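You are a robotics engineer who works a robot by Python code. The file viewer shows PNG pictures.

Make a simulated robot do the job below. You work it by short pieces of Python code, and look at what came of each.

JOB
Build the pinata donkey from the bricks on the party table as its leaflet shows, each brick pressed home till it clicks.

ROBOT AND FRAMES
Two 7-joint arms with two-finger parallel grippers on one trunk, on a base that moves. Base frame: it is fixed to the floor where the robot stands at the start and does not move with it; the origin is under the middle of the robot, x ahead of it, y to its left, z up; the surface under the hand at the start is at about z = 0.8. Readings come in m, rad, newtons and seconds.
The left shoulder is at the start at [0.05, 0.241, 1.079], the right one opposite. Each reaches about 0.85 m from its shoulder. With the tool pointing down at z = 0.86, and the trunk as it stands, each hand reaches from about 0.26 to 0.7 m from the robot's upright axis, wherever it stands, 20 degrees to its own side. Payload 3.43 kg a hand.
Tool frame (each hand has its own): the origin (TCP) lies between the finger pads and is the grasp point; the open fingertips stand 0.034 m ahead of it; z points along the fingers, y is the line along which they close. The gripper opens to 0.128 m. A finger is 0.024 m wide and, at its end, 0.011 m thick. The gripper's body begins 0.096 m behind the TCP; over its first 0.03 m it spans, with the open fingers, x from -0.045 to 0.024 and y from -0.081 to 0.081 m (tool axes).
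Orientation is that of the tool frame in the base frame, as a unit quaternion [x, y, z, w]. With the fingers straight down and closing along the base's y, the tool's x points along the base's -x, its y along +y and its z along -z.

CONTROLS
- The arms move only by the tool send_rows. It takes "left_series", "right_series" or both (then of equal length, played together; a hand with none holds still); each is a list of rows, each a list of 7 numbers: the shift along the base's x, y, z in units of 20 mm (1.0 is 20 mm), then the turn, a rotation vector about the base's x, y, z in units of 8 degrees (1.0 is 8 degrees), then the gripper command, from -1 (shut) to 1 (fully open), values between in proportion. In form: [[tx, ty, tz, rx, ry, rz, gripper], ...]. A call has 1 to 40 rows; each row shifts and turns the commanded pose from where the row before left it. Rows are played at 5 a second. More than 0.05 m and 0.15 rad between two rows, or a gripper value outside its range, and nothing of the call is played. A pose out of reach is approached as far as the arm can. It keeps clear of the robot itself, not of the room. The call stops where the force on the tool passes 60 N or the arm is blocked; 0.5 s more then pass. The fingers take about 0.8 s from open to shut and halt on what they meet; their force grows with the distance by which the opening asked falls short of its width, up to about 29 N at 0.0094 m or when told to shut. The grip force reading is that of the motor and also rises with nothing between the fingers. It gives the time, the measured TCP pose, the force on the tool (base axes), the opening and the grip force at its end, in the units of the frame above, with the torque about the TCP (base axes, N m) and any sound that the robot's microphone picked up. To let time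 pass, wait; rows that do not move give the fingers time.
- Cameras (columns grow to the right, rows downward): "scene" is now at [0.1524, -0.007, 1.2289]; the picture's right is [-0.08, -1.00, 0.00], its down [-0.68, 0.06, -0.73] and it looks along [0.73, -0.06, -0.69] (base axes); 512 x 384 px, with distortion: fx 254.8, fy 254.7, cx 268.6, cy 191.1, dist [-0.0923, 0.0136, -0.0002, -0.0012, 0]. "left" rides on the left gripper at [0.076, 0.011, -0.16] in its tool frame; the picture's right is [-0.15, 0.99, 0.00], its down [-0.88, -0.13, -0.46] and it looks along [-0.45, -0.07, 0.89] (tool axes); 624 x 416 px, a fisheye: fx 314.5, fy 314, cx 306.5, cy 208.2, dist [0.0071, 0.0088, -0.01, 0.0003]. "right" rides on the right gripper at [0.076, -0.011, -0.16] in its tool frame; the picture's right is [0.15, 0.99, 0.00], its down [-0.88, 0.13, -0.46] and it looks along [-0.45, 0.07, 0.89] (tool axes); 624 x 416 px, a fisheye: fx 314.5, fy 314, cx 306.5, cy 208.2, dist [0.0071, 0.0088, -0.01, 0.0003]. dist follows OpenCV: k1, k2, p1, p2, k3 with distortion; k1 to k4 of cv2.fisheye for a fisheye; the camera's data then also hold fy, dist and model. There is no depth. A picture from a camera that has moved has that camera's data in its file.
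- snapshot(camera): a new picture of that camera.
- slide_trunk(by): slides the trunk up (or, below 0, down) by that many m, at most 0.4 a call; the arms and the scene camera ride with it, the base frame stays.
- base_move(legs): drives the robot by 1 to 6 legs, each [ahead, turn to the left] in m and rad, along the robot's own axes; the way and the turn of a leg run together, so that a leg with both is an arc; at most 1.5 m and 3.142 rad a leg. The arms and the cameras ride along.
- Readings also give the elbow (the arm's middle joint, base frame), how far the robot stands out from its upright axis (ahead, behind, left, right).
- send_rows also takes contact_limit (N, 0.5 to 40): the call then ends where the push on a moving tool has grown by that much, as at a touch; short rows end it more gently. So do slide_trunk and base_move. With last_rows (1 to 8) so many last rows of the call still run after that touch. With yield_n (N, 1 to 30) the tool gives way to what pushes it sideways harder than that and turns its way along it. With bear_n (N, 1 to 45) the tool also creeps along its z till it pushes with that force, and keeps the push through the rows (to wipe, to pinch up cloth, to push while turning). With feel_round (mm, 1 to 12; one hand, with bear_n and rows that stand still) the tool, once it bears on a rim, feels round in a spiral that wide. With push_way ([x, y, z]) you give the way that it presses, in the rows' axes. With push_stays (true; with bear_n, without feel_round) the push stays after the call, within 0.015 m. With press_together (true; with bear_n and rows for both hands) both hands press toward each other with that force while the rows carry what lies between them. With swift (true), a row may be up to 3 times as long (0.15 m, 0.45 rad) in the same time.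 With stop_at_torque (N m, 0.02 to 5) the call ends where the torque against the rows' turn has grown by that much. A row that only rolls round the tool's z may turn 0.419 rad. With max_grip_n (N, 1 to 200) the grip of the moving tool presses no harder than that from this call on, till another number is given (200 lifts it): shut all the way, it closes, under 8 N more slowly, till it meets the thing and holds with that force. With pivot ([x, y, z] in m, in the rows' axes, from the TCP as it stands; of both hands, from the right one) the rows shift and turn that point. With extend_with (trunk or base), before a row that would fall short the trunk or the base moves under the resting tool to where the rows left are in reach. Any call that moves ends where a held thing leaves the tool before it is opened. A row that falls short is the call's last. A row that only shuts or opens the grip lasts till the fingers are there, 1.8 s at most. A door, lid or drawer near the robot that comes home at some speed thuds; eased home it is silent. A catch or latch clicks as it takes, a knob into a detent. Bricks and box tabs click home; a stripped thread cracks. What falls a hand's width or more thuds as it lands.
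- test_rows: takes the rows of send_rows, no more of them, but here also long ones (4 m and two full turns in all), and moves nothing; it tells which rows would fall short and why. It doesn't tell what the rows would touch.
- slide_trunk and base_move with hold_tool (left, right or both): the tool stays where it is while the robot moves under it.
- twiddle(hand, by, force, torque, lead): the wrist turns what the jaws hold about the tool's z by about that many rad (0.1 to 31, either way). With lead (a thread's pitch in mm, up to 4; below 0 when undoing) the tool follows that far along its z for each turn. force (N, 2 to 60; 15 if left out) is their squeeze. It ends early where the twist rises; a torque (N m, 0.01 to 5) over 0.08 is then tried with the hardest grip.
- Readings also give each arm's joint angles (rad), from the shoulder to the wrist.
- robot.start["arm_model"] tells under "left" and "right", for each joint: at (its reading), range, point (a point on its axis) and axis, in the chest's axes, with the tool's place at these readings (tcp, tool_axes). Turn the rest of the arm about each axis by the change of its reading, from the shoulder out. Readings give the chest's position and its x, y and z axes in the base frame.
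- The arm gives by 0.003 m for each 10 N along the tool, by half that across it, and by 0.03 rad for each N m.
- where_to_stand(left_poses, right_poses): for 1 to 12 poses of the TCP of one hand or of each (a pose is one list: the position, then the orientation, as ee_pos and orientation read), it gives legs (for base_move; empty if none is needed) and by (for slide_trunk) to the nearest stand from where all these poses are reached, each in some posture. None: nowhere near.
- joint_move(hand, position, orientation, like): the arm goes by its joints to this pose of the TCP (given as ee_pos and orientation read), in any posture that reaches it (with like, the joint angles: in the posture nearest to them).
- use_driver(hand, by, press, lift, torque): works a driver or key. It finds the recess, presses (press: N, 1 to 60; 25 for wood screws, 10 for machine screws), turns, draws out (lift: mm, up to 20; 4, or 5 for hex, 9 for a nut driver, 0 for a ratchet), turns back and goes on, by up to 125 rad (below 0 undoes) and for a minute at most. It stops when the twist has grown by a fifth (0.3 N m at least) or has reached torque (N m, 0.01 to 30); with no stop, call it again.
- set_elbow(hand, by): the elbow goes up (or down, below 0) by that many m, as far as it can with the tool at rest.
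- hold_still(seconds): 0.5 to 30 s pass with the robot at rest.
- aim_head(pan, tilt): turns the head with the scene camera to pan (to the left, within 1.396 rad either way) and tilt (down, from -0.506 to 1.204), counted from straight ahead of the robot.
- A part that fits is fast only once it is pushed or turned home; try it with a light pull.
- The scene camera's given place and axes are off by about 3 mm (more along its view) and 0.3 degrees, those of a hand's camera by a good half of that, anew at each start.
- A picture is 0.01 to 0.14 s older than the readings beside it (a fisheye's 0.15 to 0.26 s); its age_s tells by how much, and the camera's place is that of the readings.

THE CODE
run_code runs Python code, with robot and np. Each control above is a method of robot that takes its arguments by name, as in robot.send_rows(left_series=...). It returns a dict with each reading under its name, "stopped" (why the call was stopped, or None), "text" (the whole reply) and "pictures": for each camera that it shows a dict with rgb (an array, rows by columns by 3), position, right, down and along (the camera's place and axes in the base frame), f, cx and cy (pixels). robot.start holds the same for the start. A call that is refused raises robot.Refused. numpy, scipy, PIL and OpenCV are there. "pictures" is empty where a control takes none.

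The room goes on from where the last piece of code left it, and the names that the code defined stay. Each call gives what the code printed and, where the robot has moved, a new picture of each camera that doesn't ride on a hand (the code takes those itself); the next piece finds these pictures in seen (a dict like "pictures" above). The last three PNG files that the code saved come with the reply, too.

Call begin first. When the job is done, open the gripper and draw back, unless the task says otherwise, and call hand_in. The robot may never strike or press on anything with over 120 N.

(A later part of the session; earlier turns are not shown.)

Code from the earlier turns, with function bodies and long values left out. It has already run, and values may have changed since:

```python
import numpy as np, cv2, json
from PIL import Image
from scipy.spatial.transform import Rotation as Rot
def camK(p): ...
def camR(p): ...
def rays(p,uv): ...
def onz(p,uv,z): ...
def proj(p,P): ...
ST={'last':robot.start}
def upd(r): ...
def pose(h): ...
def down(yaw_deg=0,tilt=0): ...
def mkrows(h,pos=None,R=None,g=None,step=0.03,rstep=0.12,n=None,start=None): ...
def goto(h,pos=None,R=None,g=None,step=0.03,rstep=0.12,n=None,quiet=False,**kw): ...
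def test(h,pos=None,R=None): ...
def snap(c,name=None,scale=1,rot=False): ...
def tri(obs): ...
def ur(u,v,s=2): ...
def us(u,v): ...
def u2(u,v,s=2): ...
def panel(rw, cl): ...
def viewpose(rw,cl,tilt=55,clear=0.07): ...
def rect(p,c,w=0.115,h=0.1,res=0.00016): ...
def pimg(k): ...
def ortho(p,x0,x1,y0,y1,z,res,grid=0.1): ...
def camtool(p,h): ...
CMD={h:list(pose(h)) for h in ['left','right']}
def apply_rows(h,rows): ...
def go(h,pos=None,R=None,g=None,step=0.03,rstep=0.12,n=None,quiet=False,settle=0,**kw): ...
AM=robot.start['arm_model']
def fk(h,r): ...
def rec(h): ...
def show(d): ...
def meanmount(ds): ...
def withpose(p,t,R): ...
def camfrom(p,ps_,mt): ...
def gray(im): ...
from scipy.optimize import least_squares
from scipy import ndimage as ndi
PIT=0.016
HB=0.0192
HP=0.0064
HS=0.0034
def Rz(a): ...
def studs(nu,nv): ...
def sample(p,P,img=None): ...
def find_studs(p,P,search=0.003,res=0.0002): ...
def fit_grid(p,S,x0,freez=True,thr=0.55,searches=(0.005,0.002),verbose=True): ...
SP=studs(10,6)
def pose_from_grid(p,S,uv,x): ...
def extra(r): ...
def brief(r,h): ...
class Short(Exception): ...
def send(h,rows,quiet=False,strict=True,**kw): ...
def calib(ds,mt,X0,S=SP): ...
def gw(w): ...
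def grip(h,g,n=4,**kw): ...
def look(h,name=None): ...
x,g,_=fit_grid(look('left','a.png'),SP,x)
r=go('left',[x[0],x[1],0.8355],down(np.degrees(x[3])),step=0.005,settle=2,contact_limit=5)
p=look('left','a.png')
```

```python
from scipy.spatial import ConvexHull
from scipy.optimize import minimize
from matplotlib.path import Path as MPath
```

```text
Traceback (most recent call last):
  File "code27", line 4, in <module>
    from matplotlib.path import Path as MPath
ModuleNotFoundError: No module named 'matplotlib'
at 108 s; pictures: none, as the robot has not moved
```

```python
from scipy.spatial import ConvexHull
from scipy.optimize import minimize
ZT=0.7995; GAP=0.0001; RS=0.0048
def mkpart(nu,nv,h,color,kind='box'):
    a,b=nu*PIT/2-GAP,nv*PIT/2-GAP
    if kind=='round':
        t=np.arange(24)*np.pi/12; V=np.array([[a*np.cos(q),a*np.sin(q),z] for z in (0,h) for q in t]); S=np.array([[0,0,h]])
    elif kind=='slope':   # slope falls toward +u
        lip=0.0034
        V=np.array([[x,y,z] for y in(-b,b) for x,z in[(-a,0),(a,0),(a,lip),(0,h),(-a,h)]]); S=np.array([[-0.008,y,h] for y in(-.008,.008)])
    else:
        V=np.array([[x,y,z] for x in(-a,a) for y in(-b,b) for z in(0,h)]); S=studs(nu,nv)+[0,0,h] if kind=='box' else np.zeros((0,3))
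    H=ConvexHull(V); edges={}
    for f,s in enumerate(H.simplices):
        for i in range(3): edges.setdefault(tuple(sorted((s[i],s[(i+1)%3]))),[]).append(H.equations[f][:3])
    E=[(V[i],V[j],n[0],n[1]) for (i,j),n in edges.items() if n[0]@n[1]<0.9999]
    return dict(nu=nu,nv=nv,h=h,color=color,kind=kind,V=V,S=S,E=E,eq=H.equations,sym=(2*np.pi if kind=='slope' else np.pi/2 if nu==nv else np.pi))
PARTS={'purple':mkpart(2,2,HB,'purple'),'blue':mkpart(2,2,HB,'blue'),'green':mkpart(6,2,HB,'green'),'y22':mkpart(2,2,HB,'yellow'),'y24':mkpart(4,2,HB,'yellow'),
 'o22':mkpart(2,2,HB,'orange'),'o23':mkpart(3,2,HP,'orange'),'t24':mkpart(4,2,HP,'teal'),'t22':mkpart(2,2,HB,'teal'),'red':mkpart(2,2,HB,'red'),'tile':mkpart(2,2,HP,'white','tile'),
 'pslope':mkpart(2,2,HB,'pink','slope'),'wslope':mkpart(2,2,HB,'white','slope'),'p24':mkpart(4,2,HB,'pink'),'round':mkpart(1,1,HB,'purple','round'),'plate':mkpart(10,6,HP,'tan')}
def cmask(rgb,color):
    hsv=cv2.cvtColor(cv2.GaussianBlur(rgb,(0,0),0.7),cv2.COLOR_RGB2HSV_FULL).astype(float); H=hsv[...,0]*360/256; S=hsv[...,1]/255; Vv=hsv[...,2]/255
    def hr(a,b): return ((H-a)%360)<((b-a)%360)
    return {'purple':hr(255,300)&(S>0.48),'blue':hr(205,245)&(S>0.58),'green':hr(100,160)&(S>0.4),'yellow':hr(33,60)&(S>0.66),'orange':hr(10,33)&(S>0.66),
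      'teal':hr(160,200)&(S>0.45),'red':hr(340,10)&(S>0.58),'pink':hr(300,350)&(S>0.22),'white':(S<0.15)&(Vv>0.35)}[color]
CIRC=np.array([[np.cos(t),np.sin(t),0] for t in np.arange(12)*np.pi/6])
def place(x):
    """x = [x,y,z,yaw(,roll,pitch)] -> R,t"""
    R=Rz(x[3])
    if len(x)>4: R=R@Rot.from_rotvec([x[4],x[5],0]).as_matrix()
    return R,np.array(x[:3])
def hulls(p,part,x):
    R,t=place(x); V=part['V']; V=np.r_[V,[(e[0]+e[1])/2 for e in part['E']]]
    out=[cv2.convexHull(proj(p,V@R.T+t).astype(np.float32))[:,0]]
    for s in part['S']:
        P=np.r_[s+CIRC*RS,s+CIRC*RS+[0,0,HS]]; out.append(cv2.convexHull(proj(p,P@R.T+t).astype(np.float32))[:,0])
    return out
def rmask(hs,box,ss=3):
    u0,v0,u1,v1=box; m=np.zeros(((v1-v0)*ss,(u1-u0)*ss),np.uint8)
    for h in hs: cv2.fillConvexPoly(m,np.round((((h-[u0,v0])+0.5)*ss-0.5)*16).astype(np.int32),255,8,4)
    return cv2.resize(m,(u1-u0,v1-v0),interpolation=cv2.INTER_AREA)/255.
def blobs(p,part,z=ZT):
    m=cmask(p['rgb'],part['color']); m=ndi.binary_fill_holes(ndi.binary_opening(ndi.binary_closing(m),iterations=1))
    lab,n=ndi.label(m); out=[]
    for i in range(1,n+1):
        vv,uu=np.nonzero(lab==i)
        if len(uu)<25: continue
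        out.append((onz(p,[(uu.mean(),vv.mean())],z+part['h']*0.55)[0],lab==i,len(uu)))
    return out
def coarse(p,part,near,z=ZT,maxd=0.04,yaw0=None):
    B=sorted(blobs(p,part,z),key=lambda b:np.linalg.norm(b[0][:2]-near[:2]))
    if not B or np.linalg.norm(B[0][0][:2]-near[:2])>maxd: raise RuntimeError('part not found near %s: %s'%(near,[b[0].round(3) for b in B[:4]]))
    c,m,_=B[0]; vv,uu=np.nonzero(m); box=(max(uu.min()-15,0),max(vv.min()-15,0),min(uu.max()+16,m.shape[1]),min(vv.max()+16,m.shape[0])); M=m[box[1]:box[3],box[0]:box[2]].astype(float)
    def cost(v):
        r=rmask(hulls(p,part,[v[0]/1000,v[1]/1000,z,v[2]/20]),box,2); return 1-(r*M).sum()/(r+M-r*M).sum()
    ys=np.arange(0,part['sym'],np.radians(10)) if yaw0 is None else [yaw0]
    if part['kind']=='round': ys=[0.]
    cs=[cost([c[0]*1000,c[1]*1000,y*20]) for y in ys]; best=None
    for k in np.argsort(cs)[:(6 if part['kind']=='slope' else 2)]:
        v0=np.array([c[0]*1000,c[1]*1000,ys[k]*20])
        o=minimize(cost,v0,method='Nelder-Mead',options=dict(initial_simplex=np.r_[[v0],v0+np.eye(3)*2],xatol=0.1,fatol=1e-3))
        if best is None or o.fun<best.fun: best=o
    return np.array([best.x[0]/1000,best.x[1]/1000,z,best.x[2]/20]),1-best.fun
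def inpoly(h,uv,margin=0): return np.array([cv2.pointPolygonTest(h.astype(np.float32),(float(a),float(b)),True)>-margin for a,b in uv],bool) if len(uv) else np.zeros(0,bool)
def edgepts(p,part,x,sp=0.0012,inner=False):
    R,t=place(x); c=R.T@(p['position']-t); P=[];T=[]
    for a,b,n1,n2 in part['E']:
        v=c-(a+b)/2; v/=np.linalg.norm(v); f1,f2=n1@v,n2@v
        if (f1>0)!=(f2>0) or (inner and f1>0.15 and f2>0.15 and n1@n2<0.9):
            L_=np.linalg.norm(b-a); n=max(1,int(L_/sp)); s=(np.arange(n)+.5)/n
            if L_>0.005: s=s[(s*L_>0.0015)&((1-s)*L_>0.0015)]
            for q in s: P.append(a+(b-a)*q); T.append((b-a)/L_)
    P=np.array(P);T=np.array(T); uv=proj(p,P@R.T+t); ok=np.ones(len(P),bool)
    for h in hulls(p,part,x)[1:]: ok&=~inpoly(h,uv,1.5)
    return P[ok],T[ok]
def edgesearch(img,uv,nrm,rng=3):
    s=np.arange(-rng-1,rng+1.01,0.25); q=uv[:,None]+nrm[:,None]*s[None,:,None]; tg=nrm[:,::-1]*[1,-1]
    pr=0
    for o in(-0.7,0,0.7):
        qq=q+tg[:,None]*o
        pr=pr+np.stack([ndi.map_coordinates(img[...,k],[qq[...,1],qq[...,0]],order=1,mode='nearest') for k in range(3)],-1)/3
    g=np.linalg.norm(ndi.gaussian_filter1d(pr,2.5,axis=1,order=1,mode='nearest'),axis=2)*4
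    gw_=g*np.exp(-0.5*(s/(rng*1.2))**2); gw_[:,:4]=0; gw_[:,-4:]=0
    i=gw_.argmax(1); k=np.arange(len(uv))
    for _ in range(3): i=np.clip(i+(g[k,np.minimum(i+1,len(s)-1)]>g[k,i]).astype(int)-(g[k,i-1]>g[k,i]).astype(int),1,len(s)-2)
    den=g[k,i-1]-2*g[k,i]+g[k,i+1]; d=np.clip(0.5*(g[k,i-1]-g[k,i+1])/np.minimum(den,-1e-6),-1,1)
    return s[i]+d*0.25,g[k,i]
def fingerhulls(p,tp,w):
    t,R=tp; out=[]
    for sg in(-1,1):
        P=np.array([[x,sg*(w/2+y),z] for x in(-0.0125,0.0125) for y,z in[(0,0.034),(0.011,0.034),(0.016,0.0),(0,0),(0,-0.05),(0.02,-0.05),(0,-0.096),(0.02,-0.096)]])
        out.append(cv2.convexHull(proj(p,R.apply(P)+t).astype(np.float32))[:,0])
    return out
def refine(p,part,x,free=(0,1,3),occ=(),inner=False,rngs=(4,2.5,2),gmin=5,grow=False):
    x=np.array(x,float); img=p['rgb'].astype(np.float32); free=list(free)
    if part['kind']=='round': free=[i for i in free if i!=3]
    for rng in rngs:
        P,T=edgepts(p,part,x,inner=inner); R,t=place(x); uv=proj(p,P@R.T+t); tg=proj(p,(P+T*1e-4)@R.T+t)-uv; tg/=np.linalg.norm(tg,axis=1)[:,None]; nr=tg[:,::-1]*[1,-1]
        ok=(uv[:,0]>4)&(uv[:,1]>4)&(uv[:,0]<img.shape[1]-5)&(uv[:,1]<img.shape[0]-5)
        for h in occ: ok&=~inpoly(h,uv,2)
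        d,g=edgesearch(img,uv,nr,rng); ok&=g>gmin; P,nr=P[ok],nr[ok]; tgt=uv[ok]+nr*d[ok,None]
        def f(v):
            y=x.copy(); y[free]=v; R,t=place(y); return ((proj(p,P@R.T+t)-tgt)*nr).sum(1)
        o=least_squares(f,x[free],loss='cauchy',f_scale=0.6,x_scale=[1e-3 if i<3 else 3e-2 for i in free]); x[free]=o.x
    return x,dict(n=len(P),res=float(np.median(np.abs(o.fun))),tgt=tgt)
def overlay(p,items,name='ov.png',scale=6,pad=25,tg=None,ret=False):
    allp=np.concatenate([hulls(p,pt,x)[0] for pt,x in items]); H_,W_=p['rgb'].shape[:2]
    u0,v0=np.maximum(allp.min(0)-pad,0).astype(int); u1,v1=np.minimum(allp.max(0)+pad,[W_,H_]).astype(int)
    raw=cv2.resize(p['rgb'][v0:v1,u0:u1],None,fx=scale,fy=scale,interpolation=cv2.INTER_CUBIC); im=raw.copy()
    def tp(uv): return np.round(((uv-[u0,v0])+.5)*scale-.5).astype(np.int32)
    for pt,x in items:
        R,t=place(x); c=R.T@(p['position']-t)
        for a,b,n1,n2 in pt['E']:
            v=c-(a+b)/2
            if (n1@v>0 or n2@v>0) and (n1@n2<0.9 or (n1@v>0)!=(n2@v>0)): cv2.polylines(im,[tp(proj(p,np.linspace(a,b,6)@R.T+t))],False,(255,255,255),1)
        for s in pt['S']: cv2.polylines(im,[tp(proj(p,(s+CIRC*RS+[0,0,HS])@R.T+t))],True,(255,255,0),1)
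    if tg is not None:
        for q in tp(tg): cv2.circle(im,tuple(int(a) for a in q),1,(0,255,0),-1)
    out=np.hstack([raw,im])
    if ret: return out
    Image.fromarray(out).save(name)
def fmt(x): return '[%.4f %.4f %.4f] yaw %.2f'%(x[0],x[1],x[2],np.degrees(x[3]))+(' rp %.2f %.2f'%tuple(np.degrees(x[4:6])) if len(x)>4 else '')
def locate(h,p,name,near,z=ZT,yaw0=None,ov='ov.png',maxd=0.04):
    part=PARTS[name]; x,iou=coarse(p,part,np.array(near),z,maxd,yaw0)
    x2,inf=refine(p,part,x,occ=fingerhulls(p,CMD[h],ST['last'][h+'_width']))
    print(name,'coarse',fmt(x),'iou %.2f'%iou,'| fine',fmt(x2),'n',inf['n'],'res %.2f'%inf['res'])
    if ov: overlay(p,[(part,x2)],ov,tg=inf['tgt'])
    return x2,iou
x,_=locate('left',p,'purple',[0.44,0.255])
print(refine(p,PARTS['purple'],x,free=(0,1,2,3))[0])
print(fit_grid(p,studs(2,2),x+[0,0,HB+HS,0],freez=False,thr=0.3,searches=(0.002,)))
```

```text
purple coarse [0.4443 0.2566 0.7995] yaw 14.25 iou 0.81 | fine [0.4428 0.2562 0.7995] yaw 17.28 n 124 res 0.37
[0.4441 0.2568 0.795  0.3054]
grid [0.4426 0.2564 0.8221] yaw 17.67 n 4 med res px 0.11
(array([0.4426, 0.2564, 0.8221, 0.3084]), array([0, 1, 2, 3]), array([[298.328 , 150.5578],
       [318.6286, 151.7548],
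       [297.1538, 169.5468],
       [317.2603, 171.0487]]))
at 108 s; pictures: ov.png
```

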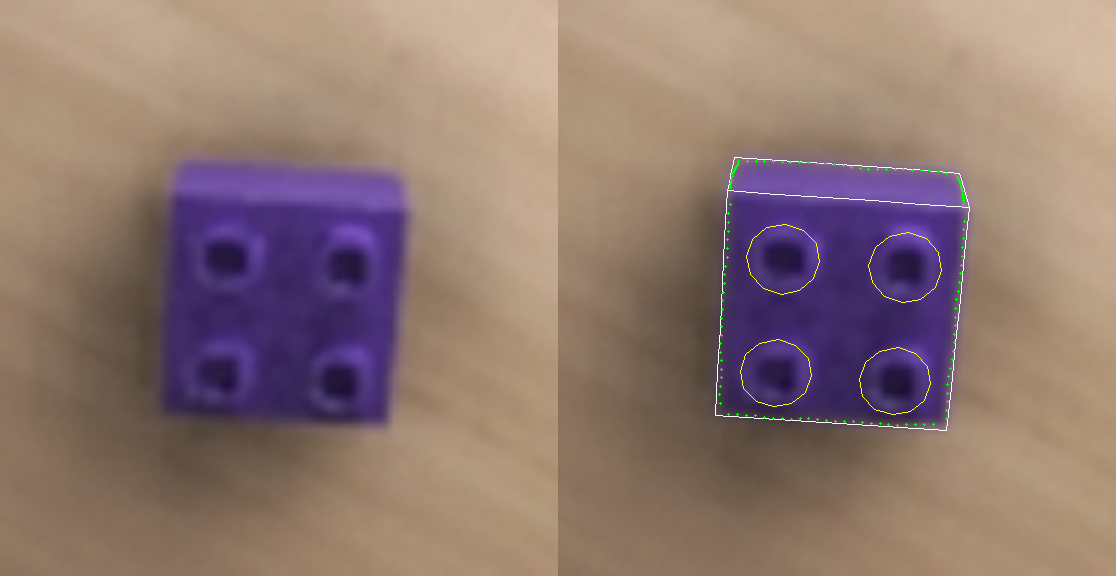

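```python
TIP=0.034; ZTIP={'left':0.7998,'right':0.7998}
HELD={}
def yaw_of(R):
    y=R.apply([0,1,0]); return np.degrees(np.arctan2(y[1],y[0]))-90
def near_yaw(y,ref,per): return y+per*np.round((ref-y)/per)
def grasp_pose(h,x,yaw,tilt,clear,hmid,dx=0,z0=None):
    R=down(yaw,tilt); zt=R.apply([0,0,1]); fw=np.array([np.cos(np.radians(yaw)),np.sin(np.radians(yaw)),0]); z0=ZTIP[h] if z0 is None else z0
    zc=clear+0.012*abs(np.sin(np.radians(tilt)))
    tip=np.array([x[0],x[1],z0+zc])+fw*(dx+np.tan(np.radians(tilt))*max(hmid-zc,0))
    return tip-zt*TIP,R
YAW={'left':30.0,'right':-9.0}
def goy(h,pos,yaw,tilt=0,**kw):
    """go with an unwrapped yaw, splitting big turns"""
    y0=YAW[h]; p0=CMD[h][0].copy(); n=int(np.ceil(abs(yaw-y0)/120)) or 1; pos=np.array(pos,float)
    for k in range(1,n+1):
        kk=dict(kw)
        if k<n: kk.update(quiet=True,settle=0)
        try: r=go(h,p0+(pos-p0)*k/n,down(y0+(yaw-y0)*k/n,tilt),**kk)
        finally: YAW[h]=near_yaw(yaw_of(CMD[h][1]),y0+(yaw-y0)*k/n,360)
    return r
def pick(h,name,near,yawref,tilt=0,clear=0.002,along=True,opening=None,dx=0,force=200,lift=0.05,hover=0.03,per=None,x=None):
    """along: fingers close across the part's v axis"""
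    part=PARTS[name]; wid=(part['nv'] if along else part['nu'])*PIT; opening=opening or wid+0.022
    per=per or (90 if (part['nu']==part['nv'] and part['kind']!='slope') else 180)
    def gp(x):
        yaw=yawref if part['kind']=='round' else near_yaw(np.degrees(x[3])+(0 if along else 90),yawref,per)
        return yaw,grasp_pose(h,x,yaw,tilt,clear,part['h']*0.55,dx)
    if x is None: x,iou=locate(h,look(h),name,near,ov=None)
    yaw,(pos,R)=gp(x)
    goy(h,pos+[0,0,part['h']+hover-0.015+HS],yaw,tilt,g=gw(max(opening,0.075)),settle=3,quiet=True)
    x2,iou=locate(h,look(h),name,x,yaw0=x[3],maxd=0.012)
    if iou<0.6: raise RuntimeError('poor fit')
    yaw,(pos,R)=gp(x2)
    goy(h,pos+[0,0,part['h']+HS+0.006],yaw,tilt,g=gw(opening),settle=3,quiet=True)
    r=go(h,pos,step=0.006,settle=2,contact_limit=4,quiet=True)
    if r['stopped']: brief(r,h); raise RuntimeError('touched something')
    r=grip(h,-1,n=5,max_grip_n=force)
    if abs(r[h+'_width']-wid)>0.004: raise RuntimeError('bad width')
    R,t=place(x2); HELD[h]=dict(name=name,x=x2,pos=pos,yaw=yaw,tilt=tilt,wid=wid,clear=clear)
    go(h,pos+[0,0,lift],step=0.012,settle=2)
def put(h,xy,yaw,lift=0.05,opening=None):
    H=HELD[h]; off=Rz(np.radians(yaw-H['yaw']))@(H['pos']-np.r_[H['x'][:2],0]); pos=np.r_[xy,0]+off
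    goy(h,np.r_[pos[:2],CMD[h][0][2]],yaw,H['tilt'],quiet=True)
    go(h,pos+[0,0,0.008],step=0.015,settle=1,quiet=True)
    r=go(h,pos+[0,0,0.0002],step=0.003,settle=2,contact_limit=5)
    grip(h,gw(opening or H['wid']+0.016),n=3,quiet=True)
    go(h,CMD[h][0]+[0,0,lift],step=0.012,settle=1)
    del HELD[h]
pick('left','purple',[0.4428,0.2562],17)
look('left','a.png')
```

```text
purple coarse [0.4437 0.2561 0.7995] yaw 11.70 iou 0.82 | fine [0.4428 0.2562 0.7995] yaw 17.29 n 124 res 0.37
purple coarse [0.4438 0.2559 0.7995] yaw 20.35 iou 0.83 | fine [0.4430 0.2557 0.7995] yaw 17.78 n 124 res 0.49
left t 113.8 pos [0.4411 0.2544 0.8352] eul [ 0.02  0.11 17.83] F [0.08, 0.12, 0.01] T [0.0, 0.0, -0.01] w 0.0308 gf 28.5
left t 115.3 pos [0.4421 0.2551 0.8861] eul [ 0.02  0.11 17.83] F [-0.03, 0.32, 0.81] T [0.01, 0.0, 0.0] w 0.0308 gf 29.1
at 115 s; pictures: scene, ov.png, a.png
```

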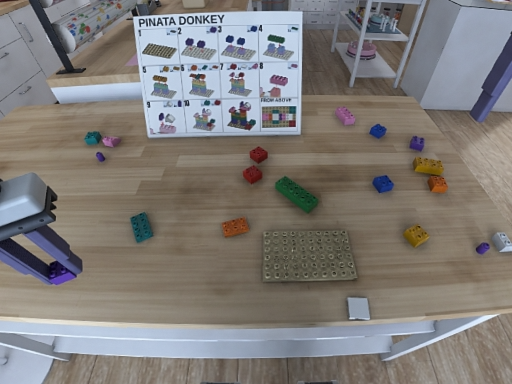

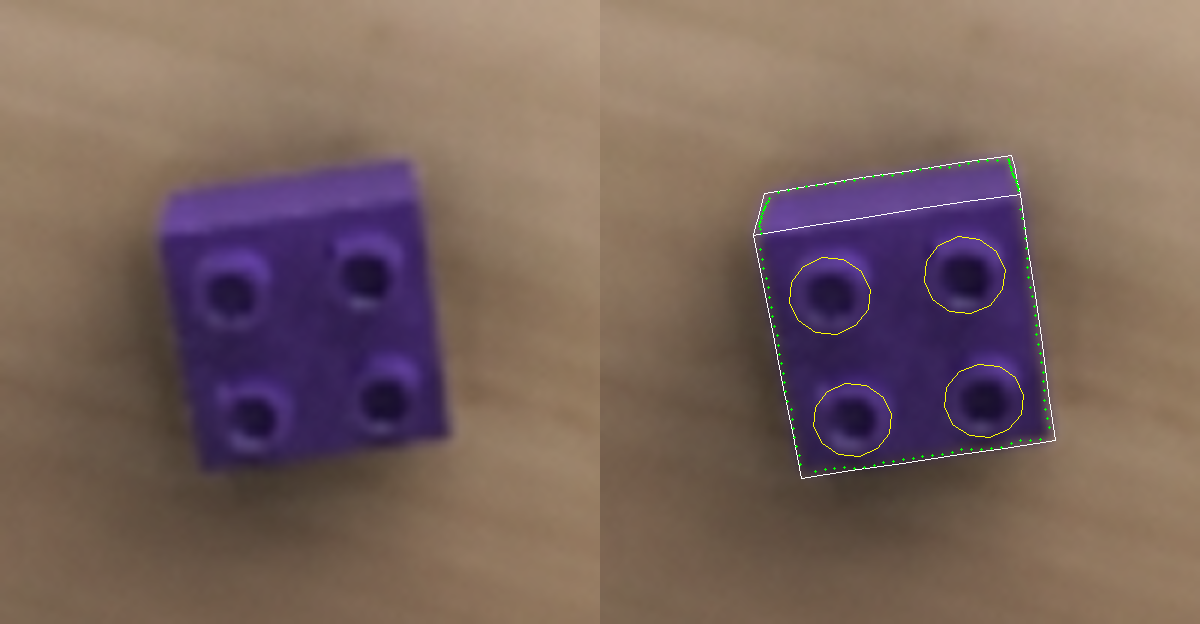

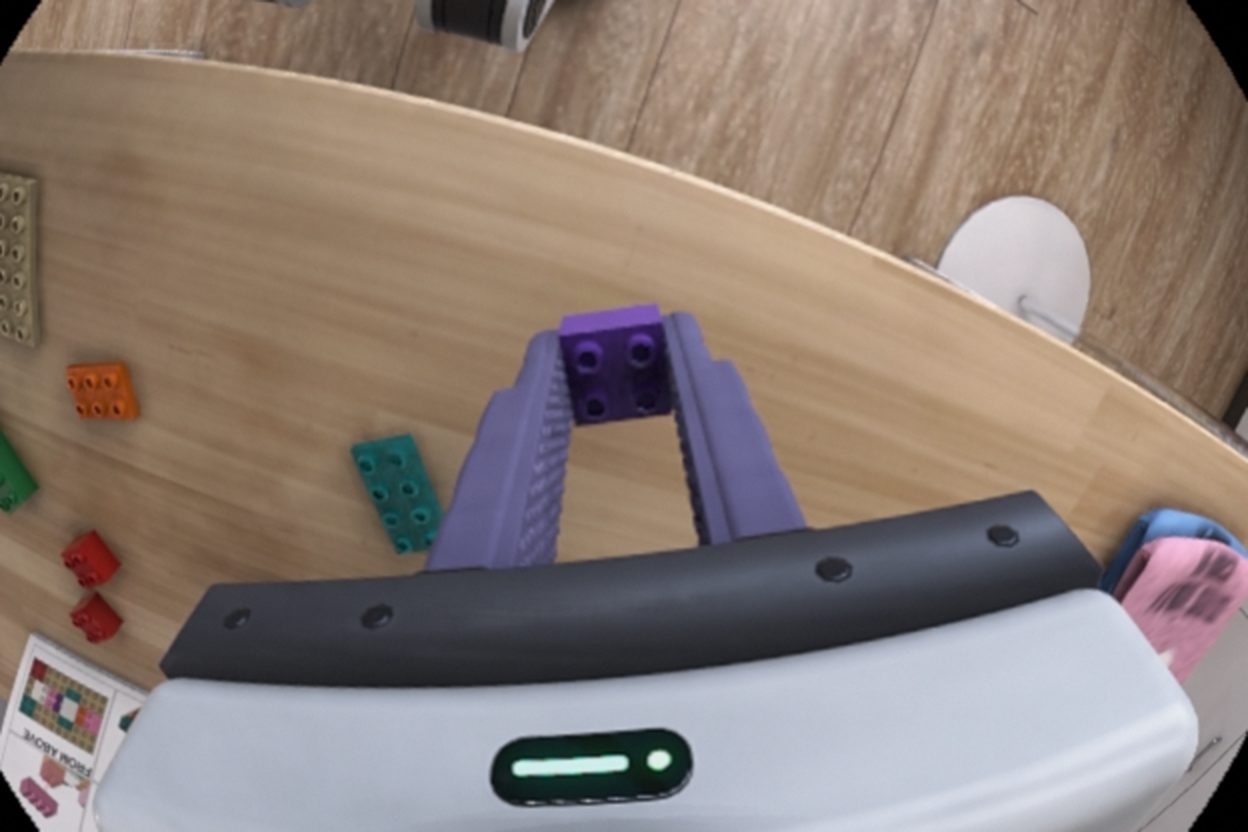

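```python
put('left',[0.415,0.01],-9)
goy('left',[0.545,0.165,0.89],15,settle=2,g=1)
pick('left','t24',[0.545,0.165],15,clear=0.001)
put('left',[0.50,0.085],-9)
goy('left',[0.78,0.32,0.92],10,25,settle=3,g=1)
p=look('left','a.png')
xs={}
for n,near in [('round',[0.775,0.305]),('pslope',[0.84,0.295]),('t22',[0.865,0.355])]:
    xs[n],_=locate('left',p,n,near,ov=None)
overlay(p,[(PARTS[n],x) for n,x in xs.items()],'b.png',scale=4)
```

```text
left t 119.6 pos [0.4148 0.0086 0.8357] eul [-0.34 -0.03 -8.95] F [-0.07, 0.05, -0.1] T [-0.01, 0.0, 0.0] w 0.0308 gf 28.6
left t 122.2 pos [0.4144 0.0082 0.8873] eul [-0.34 -0.03 -9.06] F [-0.2, -0.4, -0.4] T [0.0, 0.0, 0.01] w 0.0478 gf 0.1
left t 124.2 pos [0.5449 0.1615 0.8905] eul [ 0.03  0.23 14.82] F [0.52, 0.55, 0.29] T [0.01, -0.01, 0.04] w 0.1278 gf 0.1
t24 coarse [0.5515 0.1682 0.7995] yaw 20.72 iou 0.87 | fine [0.5513 0.1689 0.7995] yaw 20.46 n 156 res 0.56
t24 coarse [0.5510 0.1698 0.7995] yaw 21.19 iou 0.87 | fine [0.5509 0.1697 0.7995] yaw 21.00 n 156 res 0.72
left t 129.1 pos [0.5503 0.1677 0.836 ] eul [ 0.    0.   21.09] F [0.0, 0.06, -0.07] T [0.01, 0.0, 0.03] w 0.0311 gf 28.9
left t 130.6 pos [0.5501 0.1676 0.8869] eul [ 0.02  0.11 21.09] F [0.29, -0.04, 0.29] T [0.0, -0.01, 0.0] w 0.0311 gf 29.0
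left t 134.3 pos [0.4999 0.0836 0.8358] eul [-0.11 -0.01 -8.95] F [-0.11, 0.01, 1.02] T [0.06, 0.05, 0.02] w 0.0311 gf 28.8
left t 136.9 pos [0.5007 0.0845 0.8871] eul [-0.11 -0.12 -8.95] F [0.2, -0.5, 0.9] T [0.03, 0.02, -0.02] w 0.0478 gf 0.1
left t 140.4 pos [0.7797 0.3185 0.9198] eul [  0.13 -24.82  10.07] F [0.2, 0.16, -0.12] T [0.02, -0.02, 0.02] w 0.1278 gf 0.0
round coarse [0.7845 0.3095 0.7995] yaw -0.56 iou 0.71 | fine [0.7840 0.3097 0.7995] yaw -0.56 n 48 res 0.47
pslope coarse [0.8508 0.2981 0.7995] yaw 243.92 iou 0.81 | fine [0.8521 0.2972 0.7995] yaw 243.36 n 100 res 0.34
t22 coarse [0.8735 0.3569 0.7995] yaw 6.95 iou 0.85 | fine [0.8745 0.3559 0.7995] yaw -0.88 n 106 res 0.40
at 140 s; pictures: scene, ov.png, a.png, b.png
```

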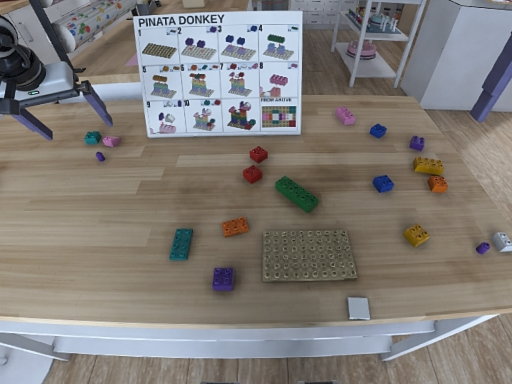

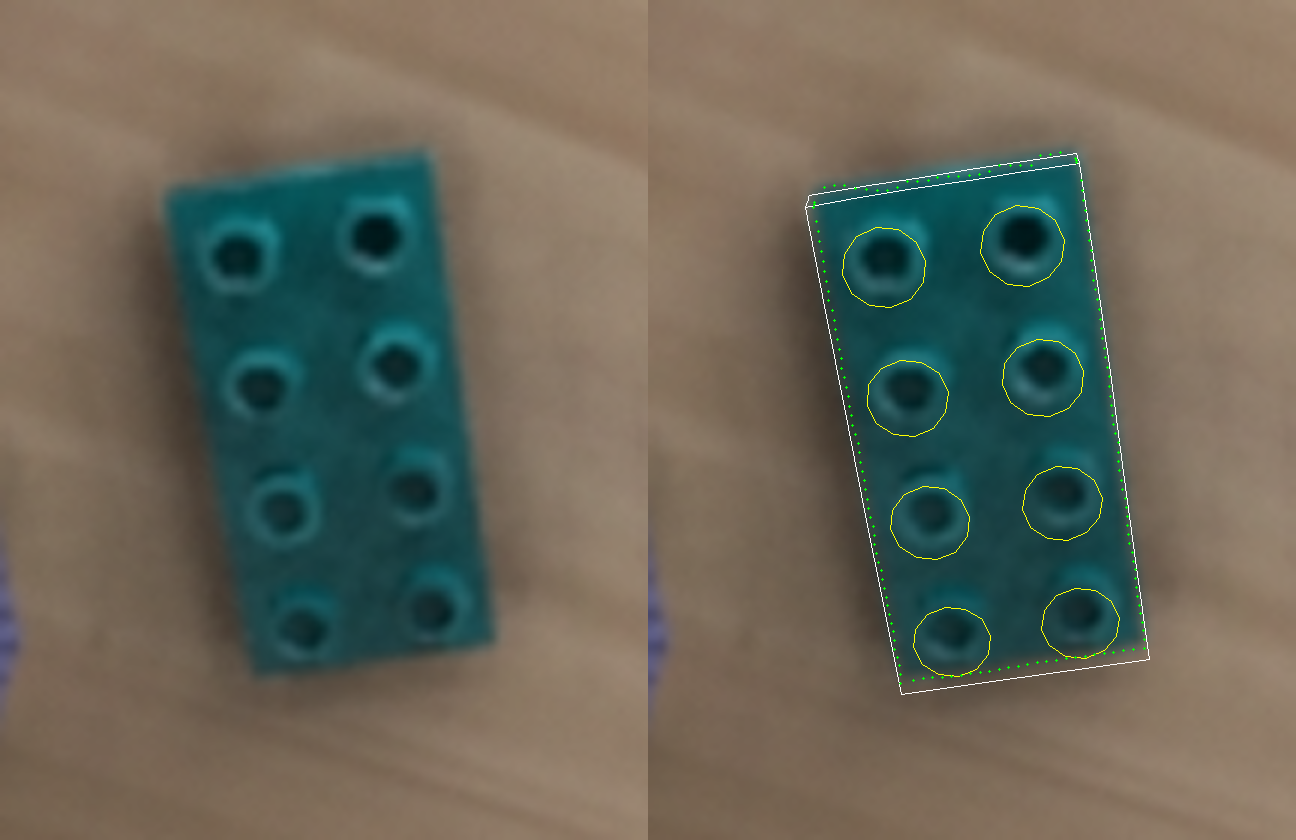

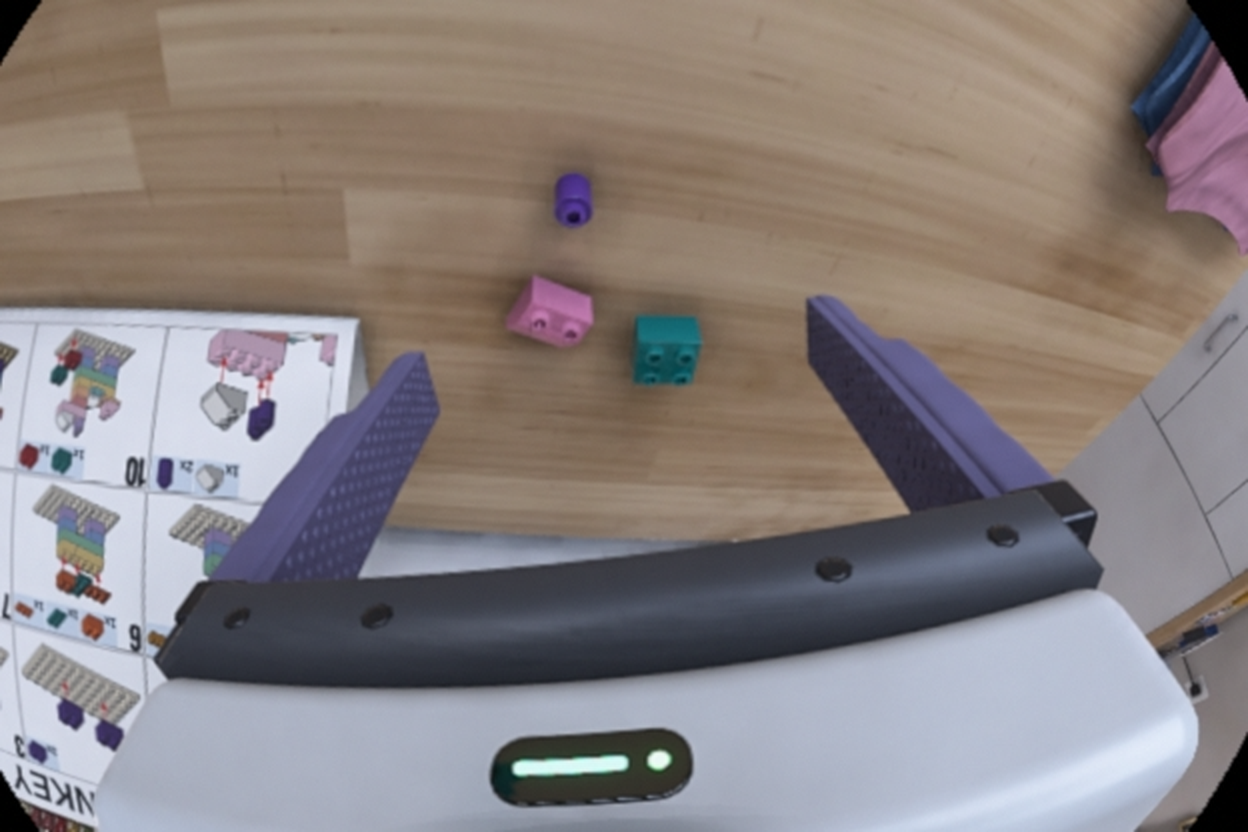

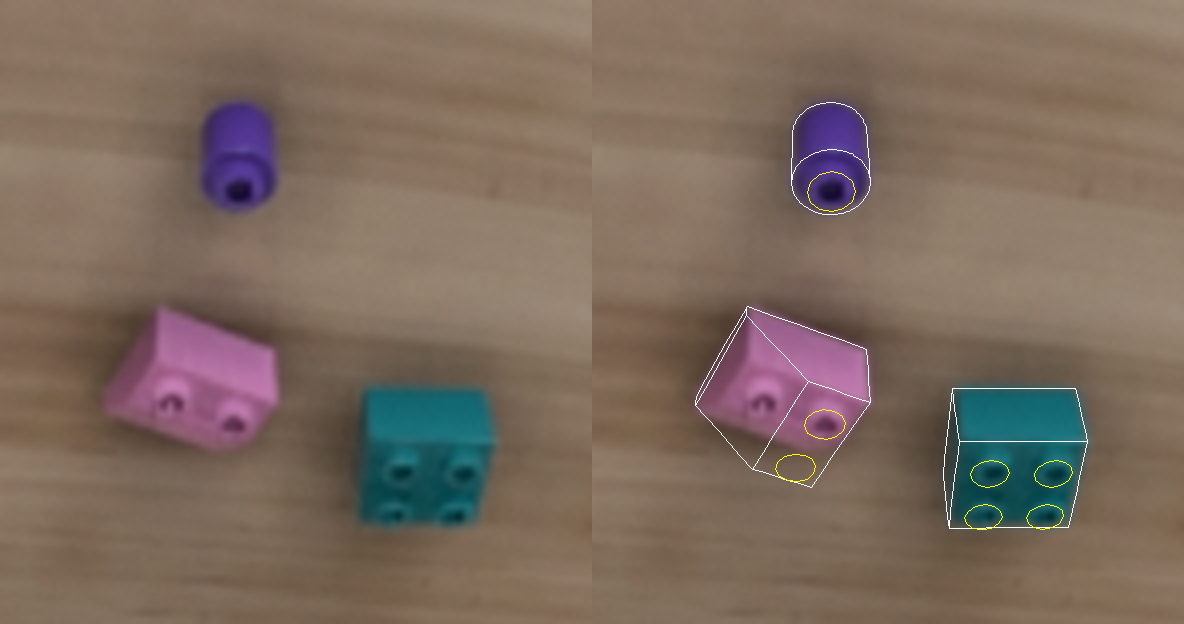

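```python
def refine(p,part,x,free=(0,1,3),occ=(),inner=False,rngs=(4,2.5,2),gmin=5,wstud=3.0,prior=None,sthr=0.4):
    x=np.array(x,float); img=p['rgb'].astype(np.float32); free=list(free); bias=-0.4
    if part['kind']=='round': free=[i for i in free if i!=3]
    for it,rng in enumerate(rngs):
        P,T=edgepts(p,part,x,inner=False); R,t=place(x); uv=proj(p,P@R.T+t); tg=proj(p,(P+T*1e-4)@R.T+t)-uv; tg/=np.linalg.norm(tg,axis=1)[:,None]; nr=tg[:,::-1]*[1,-1]
        cen=proj(p,R@part['V'].mean(0)+t)[0]; nr*=np.sign(((uv-cen)*nr).sum(1))[:,None]
        ok=(uv[:,0]>4)&(uv[:,1]>4)&(uv[:,0]<img.shape[1]-5)&(uv[:,1]<img.shape[0]-5)
        for h in occ: ok&=~inpoly(h,uv,2)
        d,g=edgesearch(img,uv,nr,rng); ok&=g>gmin; P,nr=P[ok],nr[ok]; tgt=uv[ok]+nr*d[ok,None]
        # thin out points that crowd in the picture
        keep=[]; 
        for i in range(len(P)):
            if not keep or np.linalg.norm(uv[ok][i]-uv[ok][keep[-1]])>1.0: keep.append(i)
        P,nr,tgt=P[keep],nr[keep],tgt[keep]
        S=part['S']+[0,0,HS]; suv=np.zeros((0,2)); 
        if it>0 and len(S) and wstud:
            suv,sc=find_studs(p,S@R.T+t,0.0018); g_=sc>sthr
            for h in occ: g_&=~inpoly(h,suv,3)
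            S,suv=S[g_],suv[g_]
        else: S=S[:0]
        def f(v):
            y=x.copy(); y[free]=v[:-1]; R,t=place(y)
            out=[((proj(p,P@R.T+t)-tgt)*nr).sum(1)+v[-1],[(v[-1]+0.4)*2]]
            if len(S): out.append(np.tile((proj(p,S@R.T+t)-suv).ravel(),int(wstud)))
            return np.concatenate(out)
        o=least_squares(f,np.r_[x[free],bias],loss='soft_l1',f_scale=0.4,x_scale=[1e-3 if i<3 else 3e-2 for i in free]+[1]); x[free]=o.x[:-1]; bias=o.x[-1]
    R,t=place(x)
    return x,dict(n=len(P),res=float(np.median(np.abs(o.fun[:len(P)]))),tgt=np.r_[tgt,suv],bias=bias,ns=len(S),sres=(proj(p,S@R.T+t)-suv).mean(0) if len(S) else np.zeros(2))
def locate(h,p,name,near,z=ZT,yaw0=None,ov='ov.png',maxd=0.04):
    part=PARTS[name]; x,iou=coarse(p,part,np.array(near),z,maxd,yaw0)
    x2,inf=refine(p,part,x,occ=fingerhulls(p,CMD[h],ST['last'][h+'_width']))
    print(name,'iou %.2f'%iou,'|',fmt(x2),'n',inf['n'],'res %.2f bias %.2f'%(inf['res'],inf['bias']),'studs',inf['ns'],inf['sres'].round(2))
    if ov: overlay(p,[(part,x2)],ov,tg=inf['tgt'],scale=5,pad=15)
    return x2,iou
xs['pslope'],_=locate('left',p,'pslope',xs['pslope'],yaw0=np.radians(153))
for n,yaw,tilt in [('round',10,15),('pslope',-27,35),('pslope',-27,30),('t22',-1,30),('t22',-1,35)]:
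    pos,R=grasp_pose('left',xs[n],yaw,tilt,0.002,0.01); print(n,tilt,pos); test('left',pos,R)
```

```text
pslope iou 0.76 | [0.8526 0.2980 0.7995] yaw 150.95 n 76 res 0.47 bias 0.06 studs 0 [0. 0.]
round 15 [0.7766 0.3084 0.8377]
every row is in reach
pslope 35 [0.8359 0.3065 0.8365]
left hand would fall short: row 4, 5 (row 4: joint 7 at its end (1 is at the shoulder); short by 0.017 m and 0.105 rad; another posture of the arm reaches the last pose; with extend_with the robot looks for a place from which the rows are in reach)
pslope 30 [0.8385 0.3052 0.8372]
left hand would fall short: row 4, 5 (row 4: joint 7 at its end (1 is at the shoulder); short by 0.02 m and 0.122 rad; another posture of the arm reaches the last pose; with extend_with the robot looks for a place from which the rows are in reach)
t22 30 [0.8586 0.3562 0.8372]
every row is in reach
t22 35 [0.8558 0.3563 0.8365]
every row is in reach
at 140 s; pictures: scene, ov.png
```

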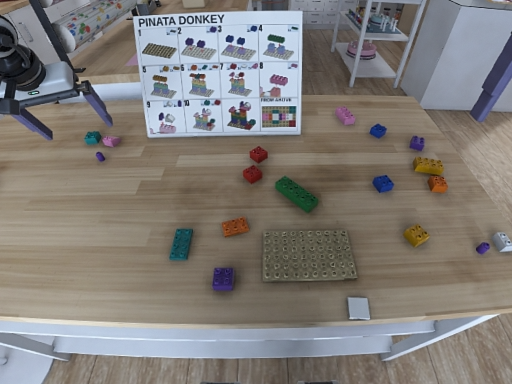

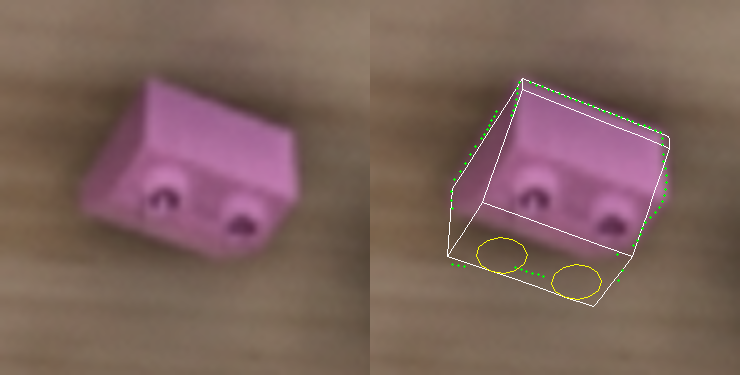

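```python
xs['pslope'],_=locate('left',p,'pslope',xs['pslope'],yaw0=np.radians(-28),ov='b.png')
pick('left','round',xs['round'],10,tilt=15,x=xs['round'],force=15)
put('left',[0.585,0.035],0)
```

```text
pslope iou 0.92 | [0.8533 0.2972 0.7995] yaw -26.51 n 85 res 0.52 bias 0.57 studs 2 [-0.4   0.86]
round iou 0.72 | [0.7839 0.3096 0.7995] yaw 2.43 n 34 res 0.11 bias -0.46 studs 1 [-0.52  0.04]
left t 146.5 pos [0.7762 0.3071 0.8383] eul [  0.04 -15.12  10.18] F [0.04, 0.03, -0.13] T [0.02, -0.03, 0.0] w 0.0147 gf 13.4
left t 148.0 pos [0.7755 0.3061 0.8894] eul [  0.05 -15.    10.17] F [-0.08, -0.15, -0.13] T [0.02, 0.0, -0.01] w 0.0147 gf 13.7
left t 153.2 pos [0.5774 0.0332 0.839 ] eul [ -0.13 -14.93   0.13] F [-0.04, 0.01, 0.24] T [-0.03, 0.0, 0.01] w 0.0147 gf 13.2
left t 155.8 pos [0.5761 0.0326 0.8887] eul [ -0.02 -15.06   0.12] F [-0.4, -0.1, 0.0] T [-0.04, -0.02, -0.03] w 0.0318 gf 0.1
at 156 s; pictures: scene, b.png, ov.png
```

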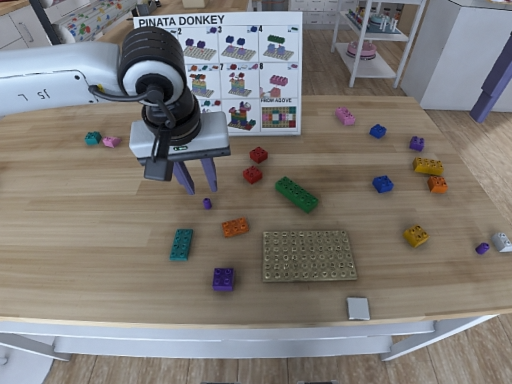

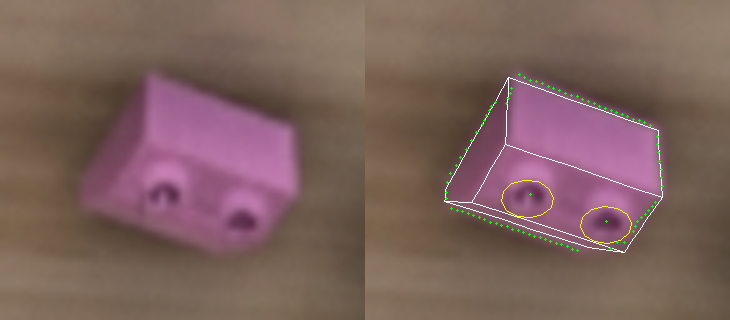

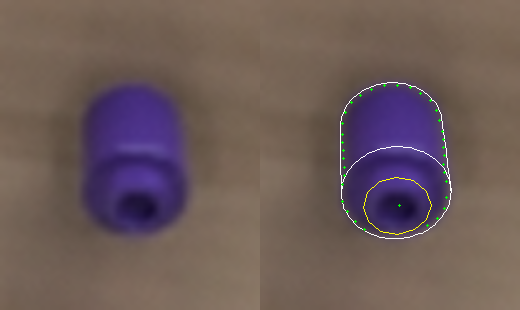

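```python
goy('left',[0.78,0.35,0.90],-1,30,quiet=True)
pick('left','t22',xs['t22'],-1,tilt=30,x=xs['t22'],opening=0.043)
put('left',[0.62,0.26],5)
pos,R=grasp_pose('left',xs['pslope'],-17,30,0.002,0.01)
goy('left',pos+[-0.02,0,0.05],-5,30,g=gw(0.075))
print(ST['last']['text'])
test('left',pos,R)
```

```text
t22 iou 0.88 | [0.8729 0.3576 0.7995] yaw -2.26 n 109 res 0.11 bias -0.75 studs 4 [-0.06 -0.06]
left t 165.4 pos [0.8562 0.357  0.8387] eul [ -0.21 -30.27  -1.84] F [0.21, 0.12, 0.07] T [-0.01, -0.03, 0.01] w 0.0305 gf 29.6
  >> ['left hand out of reach, approached as far as the arm can: row 1 (row 1: joint 7 at its end (1 is at the shoulder); short by 0.01 m and 0.0 rad)']
  resync 50.0 mm 0.4 deg
left t 166.3 pos [0.8562 0.3552 0.8373] eul [ -0.22 -30.13  -1.84] F [0.6, -0.6, 0.3] T [-0.01, 0.02, -0.01] w 0.0305 gf 29.0
Traceback (most recent call last):
  File "code33", line 3, in <module>
    pick('left','t22',xs['t22'],-1,tilt=30,x=xs['t22'],opening=0.043)
    ~~~~^^^^^^^^^^^^^^^^^^^^^^^^^^^^^^^^^^^^^^^^^^^^^^^^^^^^^^^^^^^^^
  File "code29", line 41, in pick
    go(h,pos+[0,0,lift],step=0.012,settle=2)
    ~~^^^^^^^^^^^^^^^^^^^^^^^^^^^^^^^^^^^^^^
  File "code15", line 21, in go
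    return send(h,rows,quiet=quiet,**kw)
  File "code19", line 22, in send
    brief(r,h); raise Short()
                ^^^^^^^^^^^^^
Short
at 166 s; pictures: scene, ov.png
```

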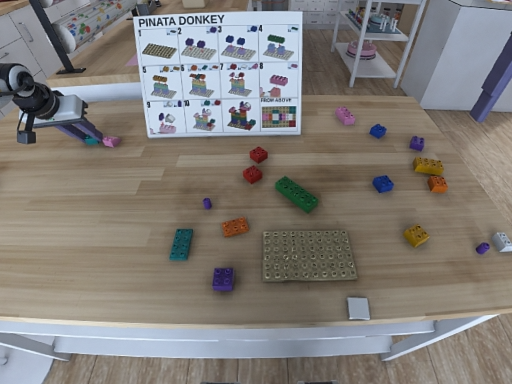

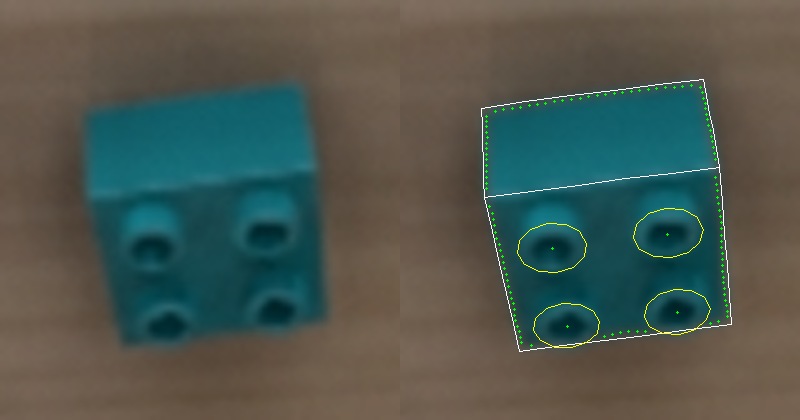

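```python
print(ST['last']['text'])
p0=CMD['left'][0].copy()
test('left',p0+[0,0,0.02],down(2,30))
test('left',p0+[-0.01,0,0.02],down(0,30))
test('left',p0+[0,0,0.04],down(6,30))
```

```text
clock: 166.3
left_ee_pos: [0.8562, 0.3552, 0.8373]
left_orientation: [0.016, 0.966, -0.006, 0.26]
left_force: [0.6, -0.6, 0.3]
left_wrist_torque: [-0.01, 0.02, -0.01]
left_width: 0.0305
left_finger_force: 29.0
left_joint angles: [1.536, 0.794, -1.658, 0.784, -1.578, 0.951, -3.002]
left_elbow: [0.4411, 0.3848, 1.0693]
left hand out of reach, approached as far as the arm can: row 1 (row 1: joint 7 at its end (1 is at the shoulder); short by 0.01 m and 0.0 rad)
right_ee_pos: [0.4998, -0.4813, 1.051]
right_orientation: [0.078, 0.997, 0.0, 0.0]
right_force: [-0.9, 0.1, -0.3]
right_wrist_torque: [-0.01, -0.02, -0.02]
right_width: 0.1282
right_finger_force: 0.0
right_joint angles: [2.122, 0.976, -1.73, 1.358, -1.326, 1.93, -2.74]
right_elbow: [0.2244, -0.5276, 1.1774]
left joints allow a turn about the tool's z of: [0.0, -5.934]
trunk travel left (down, up): [-0.25, 0.151]
robot x, y, heading: [0.0882, -0.0128, -0.159]
stands out: [0.727, 0.28, 0.548, 0.548]
chest position: [0.0905, -0.0134, 1.0806]
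chest axes: [[0.9873, -0.1588, 0.0], [0.1588, 0.9873, 0.0], [0.0, 0.0, 1.0]]
head pan, tilt: [-0.002, 0.85]
stops so far: 1
every row is in reach
every row is in reach
every row is in reach
at 166 s; pictures: scene
```

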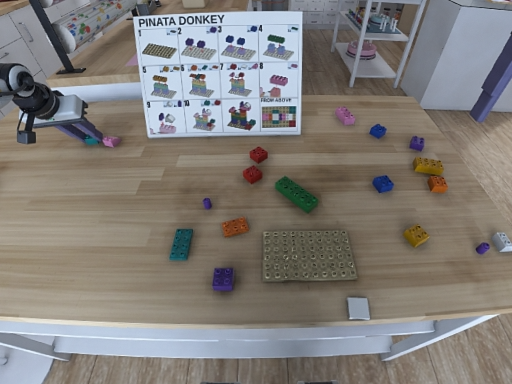

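```python
goy('left',p0+[-0.01,0,0.045],6,30,step=0.01)
put('left',[0.62,0.26],20)
pos,R=grasp_pose('left',xs['pslope'],-26,35,0.002,0.01)
goy('left',pos+[-0.04,0,0.05],5,35,g=gw(0.075))
print(ST['last']['left_joint angles'],ST['last']['left_elbow'])
test('left',pos,R)
r=upd(robot.set_elbow(hand='left',by=0.1)); print(extra(r),r['left_joint angles'],r['left_elbow'])
test('left',pos,R)
```

```text
left t 167.8 pos [0.847  0.3558 0.884 ] eul [  0.3  -29.95   5.97] F [0.2, -0.2, -0.7] T [0.05, -0.02, 0.0] w 0.0305 gf 29.1
left t 172.2 pos [0.6048 0.2546 0.8383] eul [  0.49 -30.2   19.44] F [-0.28, -0.6, -0.39] T [-0.01, -0.01, 0.01] w 0.0307 gf 28.9
left t 174.8 pos [0.6035 0.2545 0.8881] eul [  0.5 -30.1  19.9] F [-0.4, 0.1, -0.3] T [-0.01, -0.01, -0.01] w 0.0478 gf 0.2
left t 176.7 pos [0.7956 0.3049 0.8876] eul [  0.19 -34.95   5.11] F [-0.3, -0.7, 0.3] T [-0.01, 0.01, -0.02] w 0.0748 gf 0.0
[1.73, 1.005, -1.789, 1.419, -1.892, 1.035, -2.361] [0.3958, 0.4348, 1.1013]
left hand would fall short: row 3, 4 (row 3: joint 7 at its end (1 is at the shoulder); short by 0.006 m and 0.052 rad; another posture of the arm reaches the last pose; with extend_with the robot looks for a place from which the rows are in reach)
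[] [2.175, 0.81, -2.557, 1.422, -1.55, 0.689, -2.285] [0.4039, 0.3951, 1.1925]
left hand would fall short: row 3, 4 (row 3: joint 7 at its end (1 is at the shoulder); short by 0.007 m and 0.052 rad; another posture of the arm reaches the last pose; with extend_with the robot looks for a place from which the rows are in reach)
at 178 s; pictures: scene
```

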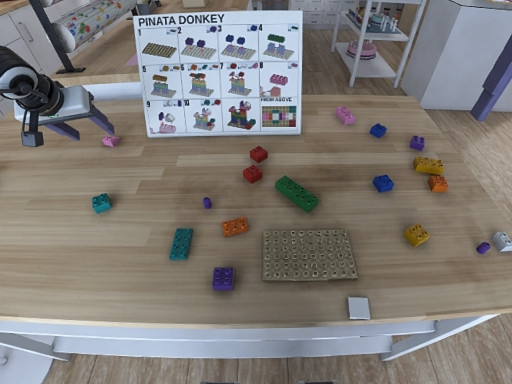

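```python
for yaw,tilt in [(-26,45),(-26,50),(-20,40),(-18,35),(-20,45)]:
    pos,R=grasp_pose('left',xs['pslope'],yaw,tilt,0.002,0.008)
    rows=mkrows('left',pos+[0,0,0.04],R,start=CMD['left'])+mkrows('left',pos,R,start=(pos+[0,0,0.04],R),step=0.01)
    print(yaw,tilt,robot.test_rows(left_series=rows)['text'][:150])
```

```text
-26 45 left hand would fall short: row 4, 5 (row 4: joint 7 at its end (1 is at the shoulder); short by 0.004 m and 0.052 rad; another posture of the arm rea
-26 50 left hand would fall short: row 5 (row 5: joint 7 at its end (1 is at the shoulder); short by 0.008 m and 0.122 rad; another posture of the arm reache
-20 40 left hand would fall short: row 4 (row 4: joint 7 at its end (1 is at the shoulder); short by 0.007 m and 0.07 rad; another posture of the arm reaches
-18 35 left hand would fall short: row 4 (row 4: joint 7 at its end (1 is at the shoulder); short by 0.006 m and 0.07 rad; another posture of the arm reaches
-20 45 left hand would fall short: row 4 (row 4: joint 7 at its end (1 is at the shoulder); short by 0.004 m and 0.052 rad; another posture of the arm reache
at 178 s; pictures: scene
```

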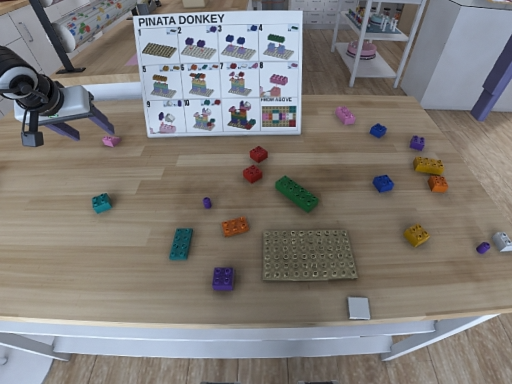

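```python
def fkq(h,q):
    m=AM[h]; dq=np.array(q)-np.array(m['at']); R=np.eye(3); t=np.zeros(3); el=None
    for i in range(7):
        a=np.array(m['axis'][i]); a=a/np.linalg.norm(a); pt=np.array(m['point'][i])
        if i==3: el=R@pt+t
        Ri=cv2.Rodrigues(a*dq[i])[0]; t=t+R@(pt-Ri@pt); R=R@Ri
    return R@np.array(m['tcp'])+t, R@np.array(m['tool_axes']).T, el
def chest():
    r=ST['last']; return np.array(r['chest position']),np.array(r['chest axes'])
cp,cA=chest(); t,R_,el=fkq('left',ST['last']['left_joint angles']); print(cA@t+cp,pose('left')[0],cA@el+cp)
def iks(h,pos,R,dz=0,n=40,seed=0,show=8):
    cp,cA=chest(); cp=cp+[0,0,dz]; tp=cA.T@(pos-cp); Rt=cA.T@R.as_matrix(); rg=np.array(AM[h]['range']); rs=np.random.RandomState(seed); sols=[]
    mid=rg.mean(1); hw=(rg[:,1]-rg[:,0])/2
    for k in range(n):
        q0=rs.uniform(rg[:,0],rg[:,1]) if k else np.clip(ST['last'][h+'_joint angles'],rg[:,0]+1e-3,rg[:,1]-1e-3)
        def f(q):
            t,Rq,_=fkq(h,q); return np.r_[(t-tp)*10,cv2.Rodrigues(Rq@Rt.T)[0].ravel()*3,0.01*((q-mid)/hw)**3]
        o=least_squares(f,q0,bounds=(rg[:,0],rg[:,1]),max_nfev=60)
        if np.linalg.norm(o.fun[:6])<0.01 and not any(np.abs(o.x-s).max()<0.3 for s in sols): sols.append(o.x)
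    sols.sort(key=lambda q:-np.min(hw-np.abs(q-mid)))
    for q in sols[:show]: print(q.round(2),'margin %.2f'%np.min(hw-np.abs(q-mid)),'elbow',(cA@fkq(h,q)[2]+cp).round(3))
    return sols
pos,R=grasp_pose('left',xs['pslope'],-26,35,0.002,0.008)
s=iks('left',pos,R)
```

```text
[0.6589 0.5113 0.887 ] [0.7955 0.3048 0.8874] [0.256  0.4772 1.1899]
at 178 s; pictures: none, as the robot has not moved
```

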